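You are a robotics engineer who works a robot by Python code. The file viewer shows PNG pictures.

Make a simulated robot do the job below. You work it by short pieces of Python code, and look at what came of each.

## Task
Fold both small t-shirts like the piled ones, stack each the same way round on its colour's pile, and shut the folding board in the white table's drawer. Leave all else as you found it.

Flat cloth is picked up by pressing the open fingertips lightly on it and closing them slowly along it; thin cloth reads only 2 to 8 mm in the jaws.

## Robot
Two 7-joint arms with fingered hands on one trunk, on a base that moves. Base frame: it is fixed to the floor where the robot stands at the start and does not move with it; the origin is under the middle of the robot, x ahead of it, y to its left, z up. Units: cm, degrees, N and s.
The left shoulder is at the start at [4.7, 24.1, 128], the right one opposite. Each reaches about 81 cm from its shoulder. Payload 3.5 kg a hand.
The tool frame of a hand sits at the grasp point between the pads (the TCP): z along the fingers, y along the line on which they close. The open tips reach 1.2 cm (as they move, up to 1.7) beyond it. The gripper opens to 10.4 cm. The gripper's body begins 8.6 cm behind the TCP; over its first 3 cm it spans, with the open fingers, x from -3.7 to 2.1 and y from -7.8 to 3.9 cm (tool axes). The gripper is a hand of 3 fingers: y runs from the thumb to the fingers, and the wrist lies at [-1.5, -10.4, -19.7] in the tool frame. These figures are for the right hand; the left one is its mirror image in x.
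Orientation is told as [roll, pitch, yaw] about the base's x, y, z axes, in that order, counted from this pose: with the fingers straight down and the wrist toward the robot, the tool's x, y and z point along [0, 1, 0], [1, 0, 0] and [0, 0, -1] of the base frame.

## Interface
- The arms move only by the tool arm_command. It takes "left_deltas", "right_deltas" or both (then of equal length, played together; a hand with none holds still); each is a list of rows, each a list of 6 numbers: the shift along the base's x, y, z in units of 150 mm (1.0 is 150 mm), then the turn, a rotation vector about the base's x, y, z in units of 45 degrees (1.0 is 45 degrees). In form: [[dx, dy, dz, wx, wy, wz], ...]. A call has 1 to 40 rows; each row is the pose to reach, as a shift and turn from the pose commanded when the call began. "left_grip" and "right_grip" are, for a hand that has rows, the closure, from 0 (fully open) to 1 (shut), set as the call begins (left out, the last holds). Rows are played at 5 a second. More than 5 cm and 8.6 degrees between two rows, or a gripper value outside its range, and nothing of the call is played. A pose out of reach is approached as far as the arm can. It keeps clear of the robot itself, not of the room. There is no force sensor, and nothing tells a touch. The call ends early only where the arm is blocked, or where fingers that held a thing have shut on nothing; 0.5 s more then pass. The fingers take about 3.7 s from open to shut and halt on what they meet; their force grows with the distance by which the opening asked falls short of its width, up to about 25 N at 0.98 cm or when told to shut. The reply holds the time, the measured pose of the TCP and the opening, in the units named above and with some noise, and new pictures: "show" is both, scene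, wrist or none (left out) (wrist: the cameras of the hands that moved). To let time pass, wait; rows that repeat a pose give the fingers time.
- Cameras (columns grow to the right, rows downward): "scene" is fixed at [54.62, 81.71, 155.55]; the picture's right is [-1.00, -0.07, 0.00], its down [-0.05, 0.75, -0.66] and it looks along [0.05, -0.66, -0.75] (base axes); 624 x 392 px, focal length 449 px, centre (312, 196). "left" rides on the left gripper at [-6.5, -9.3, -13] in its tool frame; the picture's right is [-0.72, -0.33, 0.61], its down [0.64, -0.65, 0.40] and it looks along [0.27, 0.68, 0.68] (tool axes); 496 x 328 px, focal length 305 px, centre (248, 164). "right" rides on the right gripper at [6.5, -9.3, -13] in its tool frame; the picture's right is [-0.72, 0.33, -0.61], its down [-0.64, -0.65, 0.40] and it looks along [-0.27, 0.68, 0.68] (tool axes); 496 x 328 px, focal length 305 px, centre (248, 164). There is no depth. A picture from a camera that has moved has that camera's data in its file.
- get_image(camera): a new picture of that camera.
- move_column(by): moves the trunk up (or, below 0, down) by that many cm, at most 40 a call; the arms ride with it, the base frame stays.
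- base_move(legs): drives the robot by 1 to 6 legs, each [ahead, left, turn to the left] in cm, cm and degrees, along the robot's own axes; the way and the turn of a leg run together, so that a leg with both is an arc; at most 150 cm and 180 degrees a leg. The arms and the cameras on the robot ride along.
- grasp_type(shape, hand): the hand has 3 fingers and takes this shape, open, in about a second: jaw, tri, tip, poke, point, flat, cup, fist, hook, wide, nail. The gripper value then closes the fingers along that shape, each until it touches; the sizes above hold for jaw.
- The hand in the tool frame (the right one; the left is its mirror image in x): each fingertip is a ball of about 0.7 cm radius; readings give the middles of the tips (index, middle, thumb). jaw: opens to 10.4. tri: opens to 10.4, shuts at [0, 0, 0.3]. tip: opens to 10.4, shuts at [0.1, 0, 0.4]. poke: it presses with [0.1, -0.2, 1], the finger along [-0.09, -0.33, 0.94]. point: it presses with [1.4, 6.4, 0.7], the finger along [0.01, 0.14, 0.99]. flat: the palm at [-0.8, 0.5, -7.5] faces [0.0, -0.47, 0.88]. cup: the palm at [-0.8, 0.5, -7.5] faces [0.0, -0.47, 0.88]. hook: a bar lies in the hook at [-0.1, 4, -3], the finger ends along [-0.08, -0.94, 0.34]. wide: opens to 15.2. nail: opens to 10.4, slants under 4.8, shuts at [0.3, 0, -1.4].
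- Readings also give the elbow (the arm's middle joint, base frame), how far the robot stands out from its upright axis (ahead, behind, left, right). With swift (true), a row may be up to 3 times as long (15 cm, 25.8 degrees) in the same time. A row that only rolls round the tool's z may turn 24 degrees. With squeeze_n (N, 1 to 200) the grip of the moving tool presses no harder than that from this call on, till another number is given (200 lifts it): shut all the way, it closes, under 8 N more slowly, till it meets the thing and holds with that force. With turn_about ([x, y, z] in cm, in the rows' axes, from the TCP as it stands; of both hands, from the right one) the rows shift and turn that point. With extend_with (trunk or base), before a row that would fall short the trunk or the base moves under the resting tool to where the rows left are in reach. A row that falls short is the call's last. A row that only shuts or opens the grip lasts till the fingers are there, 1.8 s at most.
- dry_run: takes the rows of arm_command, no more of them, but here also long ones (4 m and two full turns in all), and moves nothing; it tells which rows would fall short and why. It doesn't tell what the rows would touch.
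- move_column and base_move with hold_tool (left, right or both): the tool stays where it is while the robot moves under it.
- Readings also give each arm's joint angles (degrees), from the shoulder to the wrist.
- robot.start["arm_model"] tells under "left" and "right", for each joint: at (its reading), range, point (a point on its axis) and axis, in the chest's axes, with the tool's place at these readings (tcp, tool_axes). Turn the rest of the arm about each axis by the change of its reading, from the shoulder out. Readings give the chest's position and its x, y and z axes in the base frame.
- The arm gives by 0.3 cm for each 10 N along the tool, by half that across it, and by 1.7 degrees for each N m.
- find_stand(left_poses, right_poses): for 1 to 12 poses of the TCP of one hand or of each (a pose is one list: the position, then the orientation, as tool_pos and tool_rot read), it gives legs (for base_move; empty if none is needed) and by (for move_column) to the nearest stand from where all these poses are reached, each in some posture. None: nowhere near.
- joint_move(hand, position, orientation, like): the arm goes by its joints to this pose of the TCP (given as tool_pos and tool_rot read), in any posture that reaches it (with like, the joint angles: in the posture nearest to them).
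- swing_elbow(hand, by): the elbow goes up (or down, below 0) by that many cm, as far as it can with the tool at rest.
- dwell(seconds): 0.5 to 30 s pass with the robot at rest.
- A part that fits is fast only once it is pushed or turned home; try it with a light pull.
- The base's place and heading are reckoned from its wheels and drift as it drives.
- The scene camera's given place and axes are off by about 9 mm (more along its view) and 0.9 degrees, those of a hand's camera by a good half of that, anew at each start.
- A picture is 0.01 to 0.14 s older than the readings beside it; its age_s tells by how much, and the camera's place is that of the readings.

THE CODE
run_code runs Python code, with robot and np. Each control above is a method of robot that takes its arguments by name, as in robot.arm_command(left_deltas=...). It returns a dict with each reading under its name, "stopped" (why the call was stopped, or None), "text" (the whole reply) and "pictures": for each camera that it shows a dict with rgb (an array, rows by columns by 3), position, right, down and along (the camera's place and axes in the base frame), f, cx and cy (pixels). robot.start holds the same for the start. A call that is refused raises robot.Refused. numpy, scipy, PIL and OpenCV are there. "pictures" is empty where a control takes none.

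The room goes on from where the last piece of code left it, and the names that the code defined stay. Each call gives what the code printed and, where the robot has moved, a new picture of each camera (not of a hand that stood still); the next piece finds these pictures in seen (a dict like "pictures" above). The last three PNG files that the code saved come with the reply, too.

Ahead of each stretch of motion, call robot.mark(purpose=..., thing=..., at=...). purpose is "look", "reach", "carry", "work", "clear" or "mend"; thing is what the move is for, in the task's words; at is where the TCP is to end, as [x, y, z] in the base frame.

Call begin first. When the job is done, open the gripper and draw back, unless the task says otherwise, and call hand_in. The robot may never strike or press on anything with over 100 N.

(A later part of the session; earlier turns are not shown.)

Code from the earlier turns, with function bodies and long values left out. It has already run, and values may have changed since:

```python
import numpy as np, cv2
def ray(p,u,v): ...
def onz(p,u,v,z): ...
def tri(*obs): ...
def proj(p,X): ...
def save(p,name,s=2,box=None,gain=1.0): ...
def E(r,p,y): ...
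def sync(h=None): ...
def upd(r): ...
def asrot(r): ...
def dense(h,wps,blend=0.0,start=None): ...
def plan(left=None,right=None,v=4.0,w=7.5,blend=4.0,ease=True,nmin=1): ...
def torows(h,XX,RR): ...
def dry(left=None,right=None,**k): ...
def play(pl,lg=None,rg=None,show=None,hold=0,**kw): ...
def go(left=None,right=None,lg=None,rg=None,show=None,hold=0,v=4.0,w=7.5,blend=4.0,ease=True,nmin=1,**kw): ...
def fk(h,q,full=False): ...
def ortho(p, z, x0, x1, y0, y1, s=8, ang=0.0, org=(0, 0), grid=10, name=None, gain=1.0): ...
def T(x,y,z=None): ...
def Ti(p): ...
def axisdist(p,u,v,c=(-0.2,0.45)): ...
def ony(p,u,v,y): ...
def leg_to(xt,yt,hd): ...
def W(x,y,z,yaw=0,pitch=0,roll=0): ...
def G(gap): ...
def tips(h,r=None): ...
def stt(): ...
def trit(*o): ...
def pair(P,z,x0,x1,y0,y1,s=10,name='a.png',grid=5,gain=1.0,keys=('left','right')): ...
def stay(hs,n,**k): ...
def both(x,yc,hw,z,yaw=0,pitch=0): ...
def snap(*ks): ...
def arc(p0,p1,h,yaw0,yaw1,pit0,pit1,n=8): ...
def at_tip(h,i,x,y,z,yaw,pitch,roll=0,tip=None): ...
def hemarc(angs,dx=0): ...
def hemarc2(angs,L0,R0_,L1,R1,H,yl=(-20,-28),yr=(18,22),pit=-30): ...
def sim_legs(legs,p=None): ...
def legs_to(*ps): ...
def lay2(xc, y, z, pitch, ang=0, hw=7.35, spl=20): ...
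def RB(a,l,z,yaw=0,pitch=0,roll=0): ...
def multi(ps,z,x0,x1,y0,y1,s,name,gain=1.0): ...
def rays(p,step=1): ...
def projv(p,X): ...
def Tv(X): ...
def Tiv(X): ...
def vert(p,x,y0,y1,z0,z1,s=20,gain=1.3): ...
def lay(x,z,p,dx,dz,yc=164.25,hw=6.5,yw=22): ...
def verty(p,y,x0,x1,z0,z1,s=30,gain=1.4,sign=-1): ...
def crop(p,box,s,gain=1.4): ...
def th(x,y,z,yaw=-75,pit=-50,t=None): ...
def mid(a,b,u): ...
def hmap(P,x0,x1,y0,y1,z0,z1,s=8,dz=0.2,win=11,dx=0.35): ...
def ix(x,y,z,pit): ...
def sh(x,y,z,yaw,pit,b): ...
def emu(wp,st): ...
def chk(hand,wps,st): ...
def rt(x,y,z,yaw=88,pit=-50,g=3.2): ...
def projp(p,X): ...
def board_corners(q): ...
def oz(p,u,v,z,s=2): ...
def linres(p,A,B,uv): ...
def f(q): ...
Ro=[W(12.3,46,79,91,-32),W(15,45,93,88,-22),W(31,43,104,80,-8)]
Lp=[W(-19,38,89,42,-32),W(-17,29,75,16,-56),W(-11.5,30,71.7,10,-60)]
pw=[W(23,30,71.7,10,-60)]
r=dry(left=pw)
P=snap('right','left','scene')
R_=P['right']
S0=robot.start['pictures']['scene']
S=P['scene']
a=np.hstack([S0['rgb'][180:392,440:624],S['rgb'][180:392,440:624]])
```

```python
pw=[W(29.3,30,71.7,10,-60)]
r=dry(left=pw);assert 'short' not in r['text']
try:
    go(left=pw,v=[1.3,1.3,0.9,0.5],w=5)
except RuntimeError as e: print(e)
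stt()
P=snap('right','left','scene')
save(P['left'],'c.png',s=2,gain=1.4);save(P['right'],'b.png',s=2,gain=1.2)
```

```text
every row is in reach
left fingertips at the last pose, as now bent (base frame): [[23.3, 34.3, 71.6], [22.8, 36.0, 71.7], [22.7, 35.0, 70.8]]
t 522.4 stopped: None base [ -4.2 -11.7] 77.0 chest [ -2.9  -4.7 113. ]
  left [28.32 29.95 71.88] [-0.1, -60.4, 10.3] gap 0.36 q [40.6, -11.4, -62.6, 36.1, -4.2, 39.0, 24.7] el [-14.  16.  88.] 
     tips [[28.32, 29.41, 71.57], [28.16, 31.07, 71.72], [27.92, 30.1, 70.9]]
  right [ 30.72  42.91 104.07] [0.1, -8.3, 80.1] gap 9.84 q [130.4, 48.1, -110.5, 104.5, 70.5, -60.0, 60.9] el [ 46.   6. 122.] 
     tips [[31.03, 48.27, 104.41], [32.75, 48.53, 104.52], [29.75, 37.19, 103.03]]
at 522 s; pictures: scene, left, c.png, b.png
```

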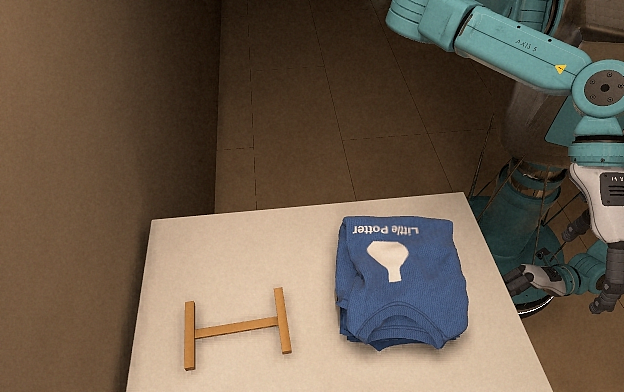

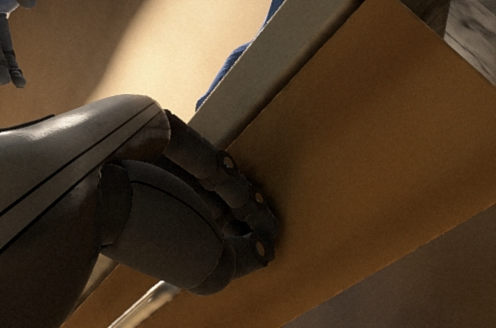

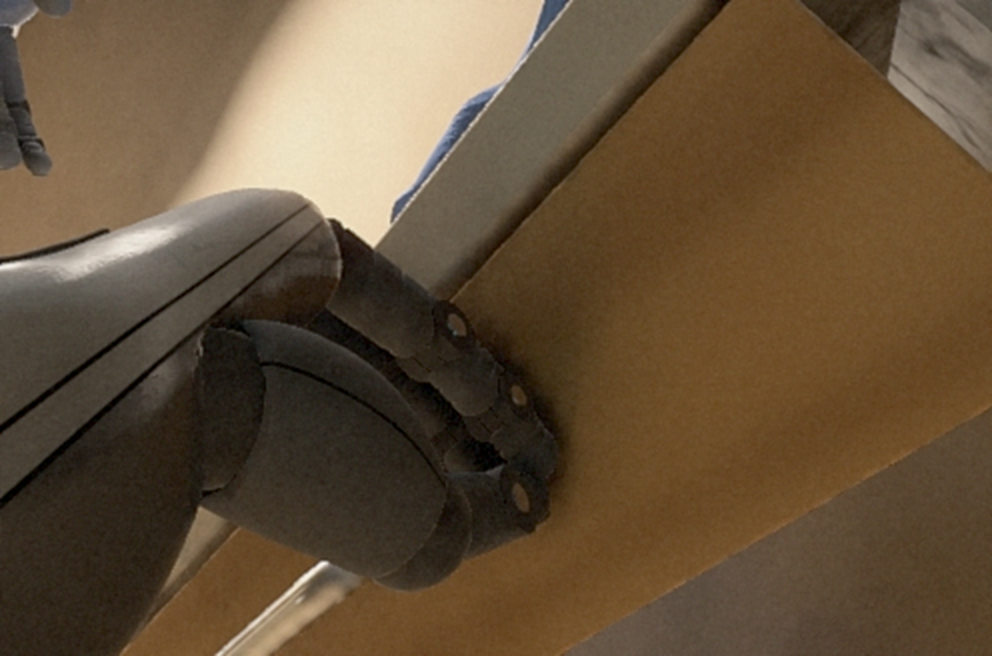

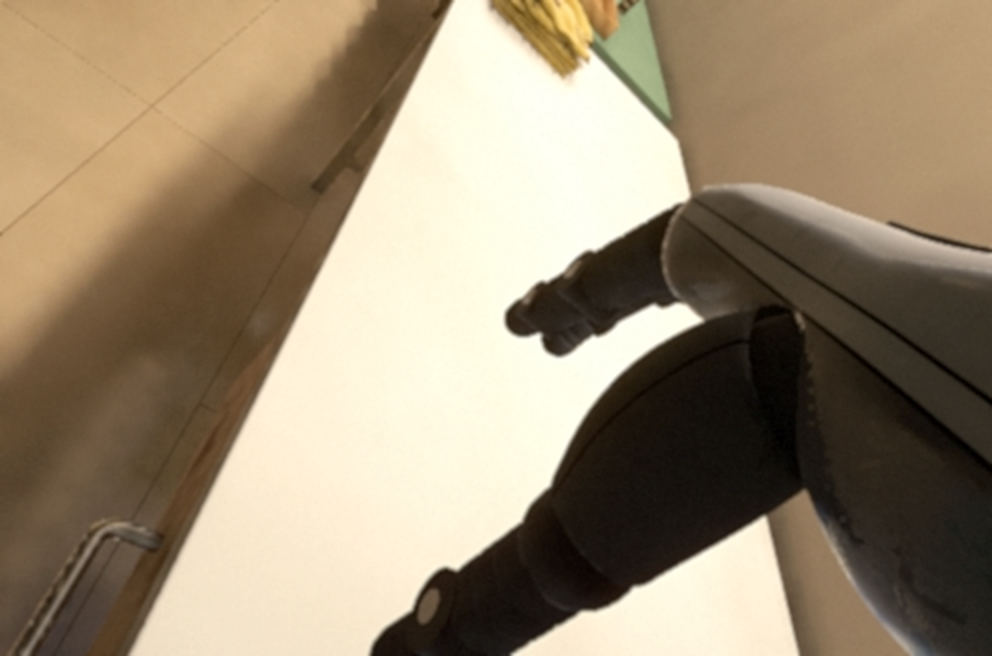

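```python
R_=P['right']
print('handle',oz(R_,103,528,71.9),oz(R_,20,640,71.9),'edge',oz(R_,130,655,80))
pw=[W(19,29.5,73,12,-58),W(6,30,86,28,-35)]
r=dry(left=pw);assert 'short' not in r['text']
robot.mark(purpose='clear',thing="white table's drawer",at=[float(v) for v in T(6,30,86)])
go(left=pw,v=3,w=6,lg=0.0,hold=2)
stt()
P=snap('right','left','scene')
save(P['left'],'c.png',s=2,gain=1.4);save(P['right'],'b.png',s=2,gain=1.2)
save(P['scene'],'a.png',s=4,box=(300,180,560,392),gain=1.2)
```

```text
handle [25.74 49.16 71.9 ] [25.14 42.4  71.9 ] edge [29.12 41.39 80.  ]
every row is in reach
left fingertips at the last pose, as now bent (base frame): [[0.3, 29.9, 85.8], [-0.6, 31.3, 85.9], [-0.7, 30.2, 85.2]]
t 525.3 stopped: None base [ -4.2 -11.7] 77.0 chest [ -2.7  -4.6 112.9]
  left [ 5.89 29.88 86.02] [0.2, -35.2, 27.8] gap 10.04 q [28.7, 34.7, -51.3, 133.0, 12.2, -42.8, 24.9] el [-38.  16.  88.] 
     tips [[10.45, 31.6, 89.11], [9.83, 33.2, 89.26], [1.73, 27.62, 82.49]]
  right [ 30.96  42.96 103.96] [0.2, -8.2, 80.0] gap 9.84 q [130.5, 48.1, -110.5, 104.6, 70.6, -60.1, 60.9] el [ 46.   6. 122.] 
     tips [[31.27, 48.33, 104.3], [32.99, 48.58, 104.4], [29.98, 37.24, 102.93]]
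at 525 s; pictures: scene, left, c.png, b.png, a.png
```

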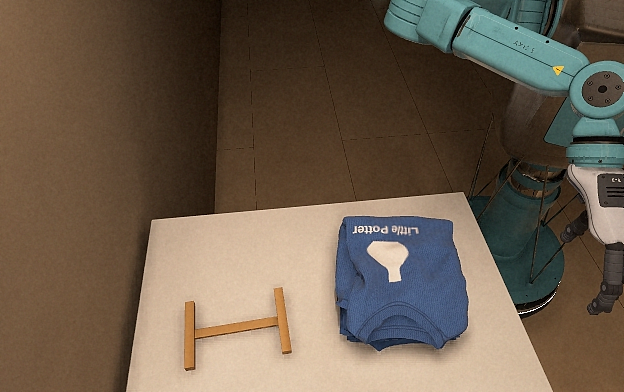

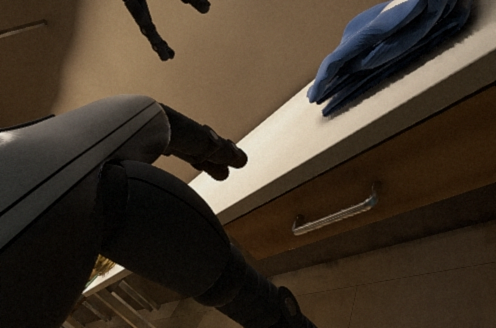

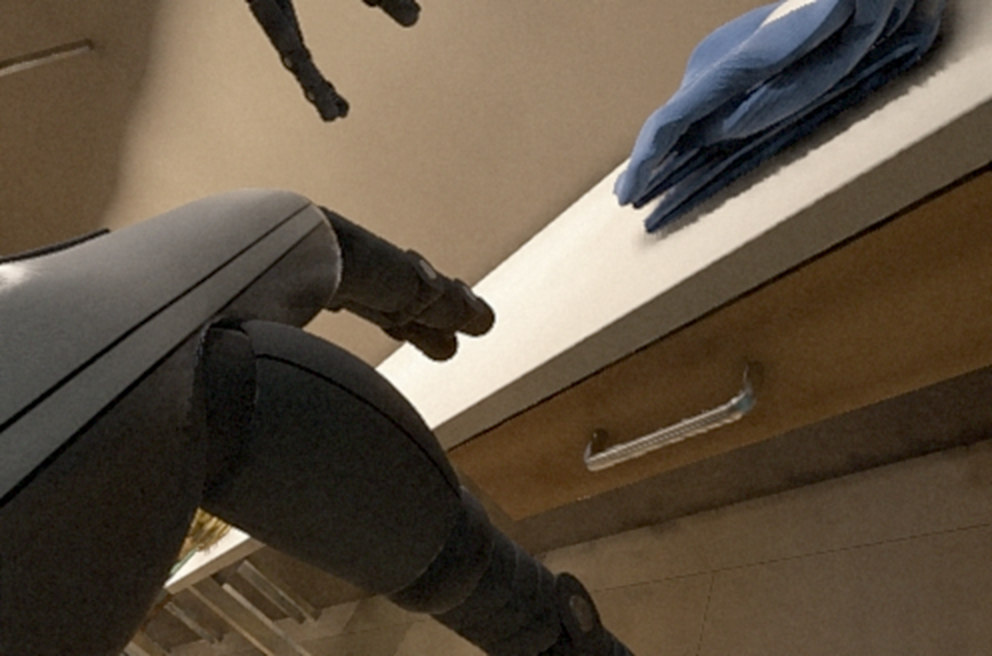

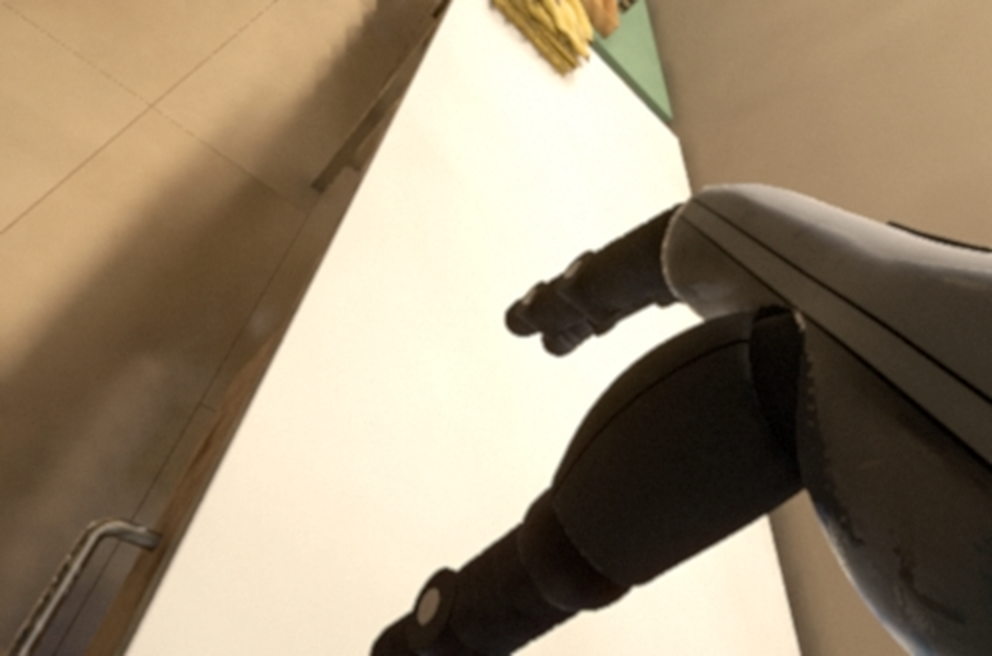

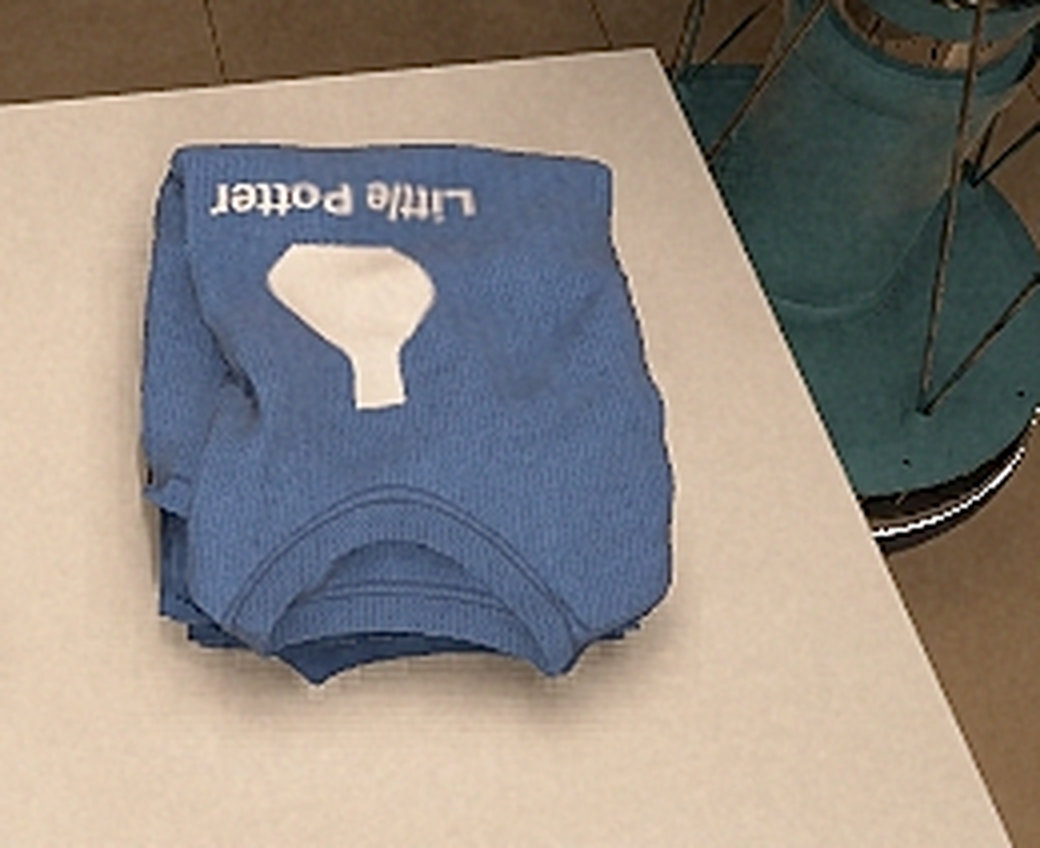

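```python
L=P['left'];R_=P['right']
print('handle left bend',trit((L,592/2,463/2),(R_,101/2,527/2)))
print('handle foot',trit((L,600/2,436/2),(R_,154/2,539/2)))
print('edge L',oz(L,990,97,80),oz(L,440,425,80),'edge R',oz(R_,132,655,80))
print('front top L',oz(L,990,175,76.5),oz(L,455,452,76.5))
a=np.hstack([S0['rgb'][170:392,110:560],P['scene']['rgb'][170:392,110:560]])
save(a,'a.png',s=1.7,gain=1.1)
```

```text
handle left bend (array([25.97, 49.19, 71.36]), [0.19, 0.19])
handle foot (array([29.14, 49.65, 71.37]), [0.24, 0.24])
edge L [26.67 17.98 80.  ] [27.25 60.63 80.  ] edge R [29.37 41.43 80.  ]
front top L [27.68 19.56 76.5 ] [28.43 63.7  76.5 ]
at 525 s; pictures: a.png
```

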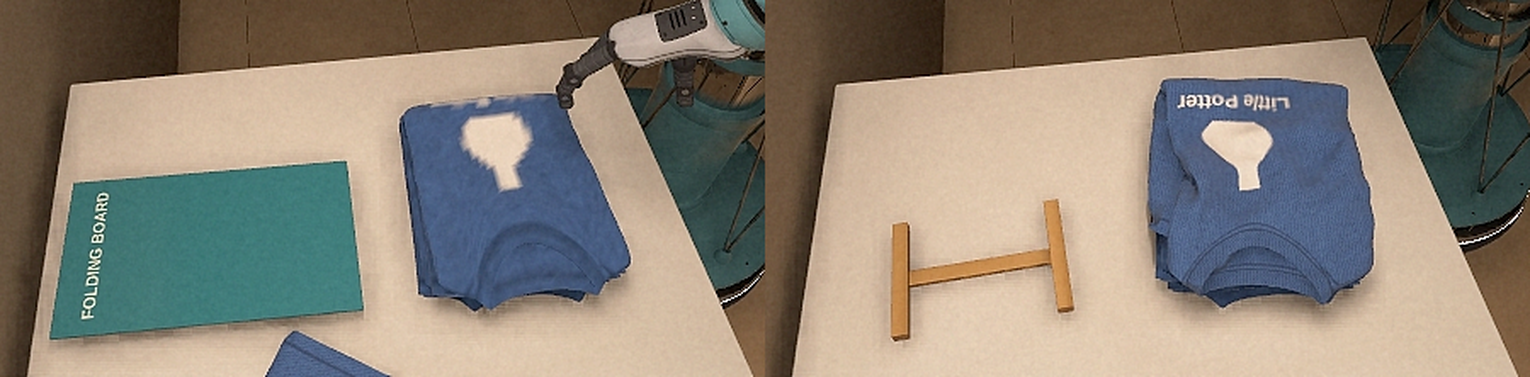

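```python
S=P['scene']
def os_(p,u,v,z,off=0): return Ti(onz(p,(u-off)/1.7+110,v/1.7+170,z)).round(1)
B=np.array([os_(S0,74,183,82),os_(S0,346,161,82),os_(S0,363,309,82),os_(S0,50,337,82)]);print('board at start',B,B.mean(0))
H=np.array([os_(S,900,223,81.6,765),os_(S,1051,200,81.6,765),os_(S,1066,308,81.6,765),os_(S,899,336,81.6,765)]);print('rest now',H,H.mean(0))
print('yaw board',np.degrees(np.arctan2(*(B[0]-B[1])[[1,0]])),'yaw rest',np.degrees(np.arctan2(*(H[0]-H[1])[[1,0]])))
```

```text
board at start [[93.5 22.5 82. ]
 [63.3 23.3 82. ]
 [63.7 40.5 82. ]
 [93.9 39.5 82. ]] [78.6  31.45 82.  ]
rest now [[86.6 28.1 81.6]
 [70.4 27.2 81.6]
 [69.7 39.4 81.6]
 [86.  40.2 81.6]] [78.175 33.725 81.6  ]
yaw board -1.5174141250121373 yaw rest 3.1798301198642442
at 525 s; pictures: none, as the robot has not moved
```

Request:
hand_in()

```text
Handed in.
```

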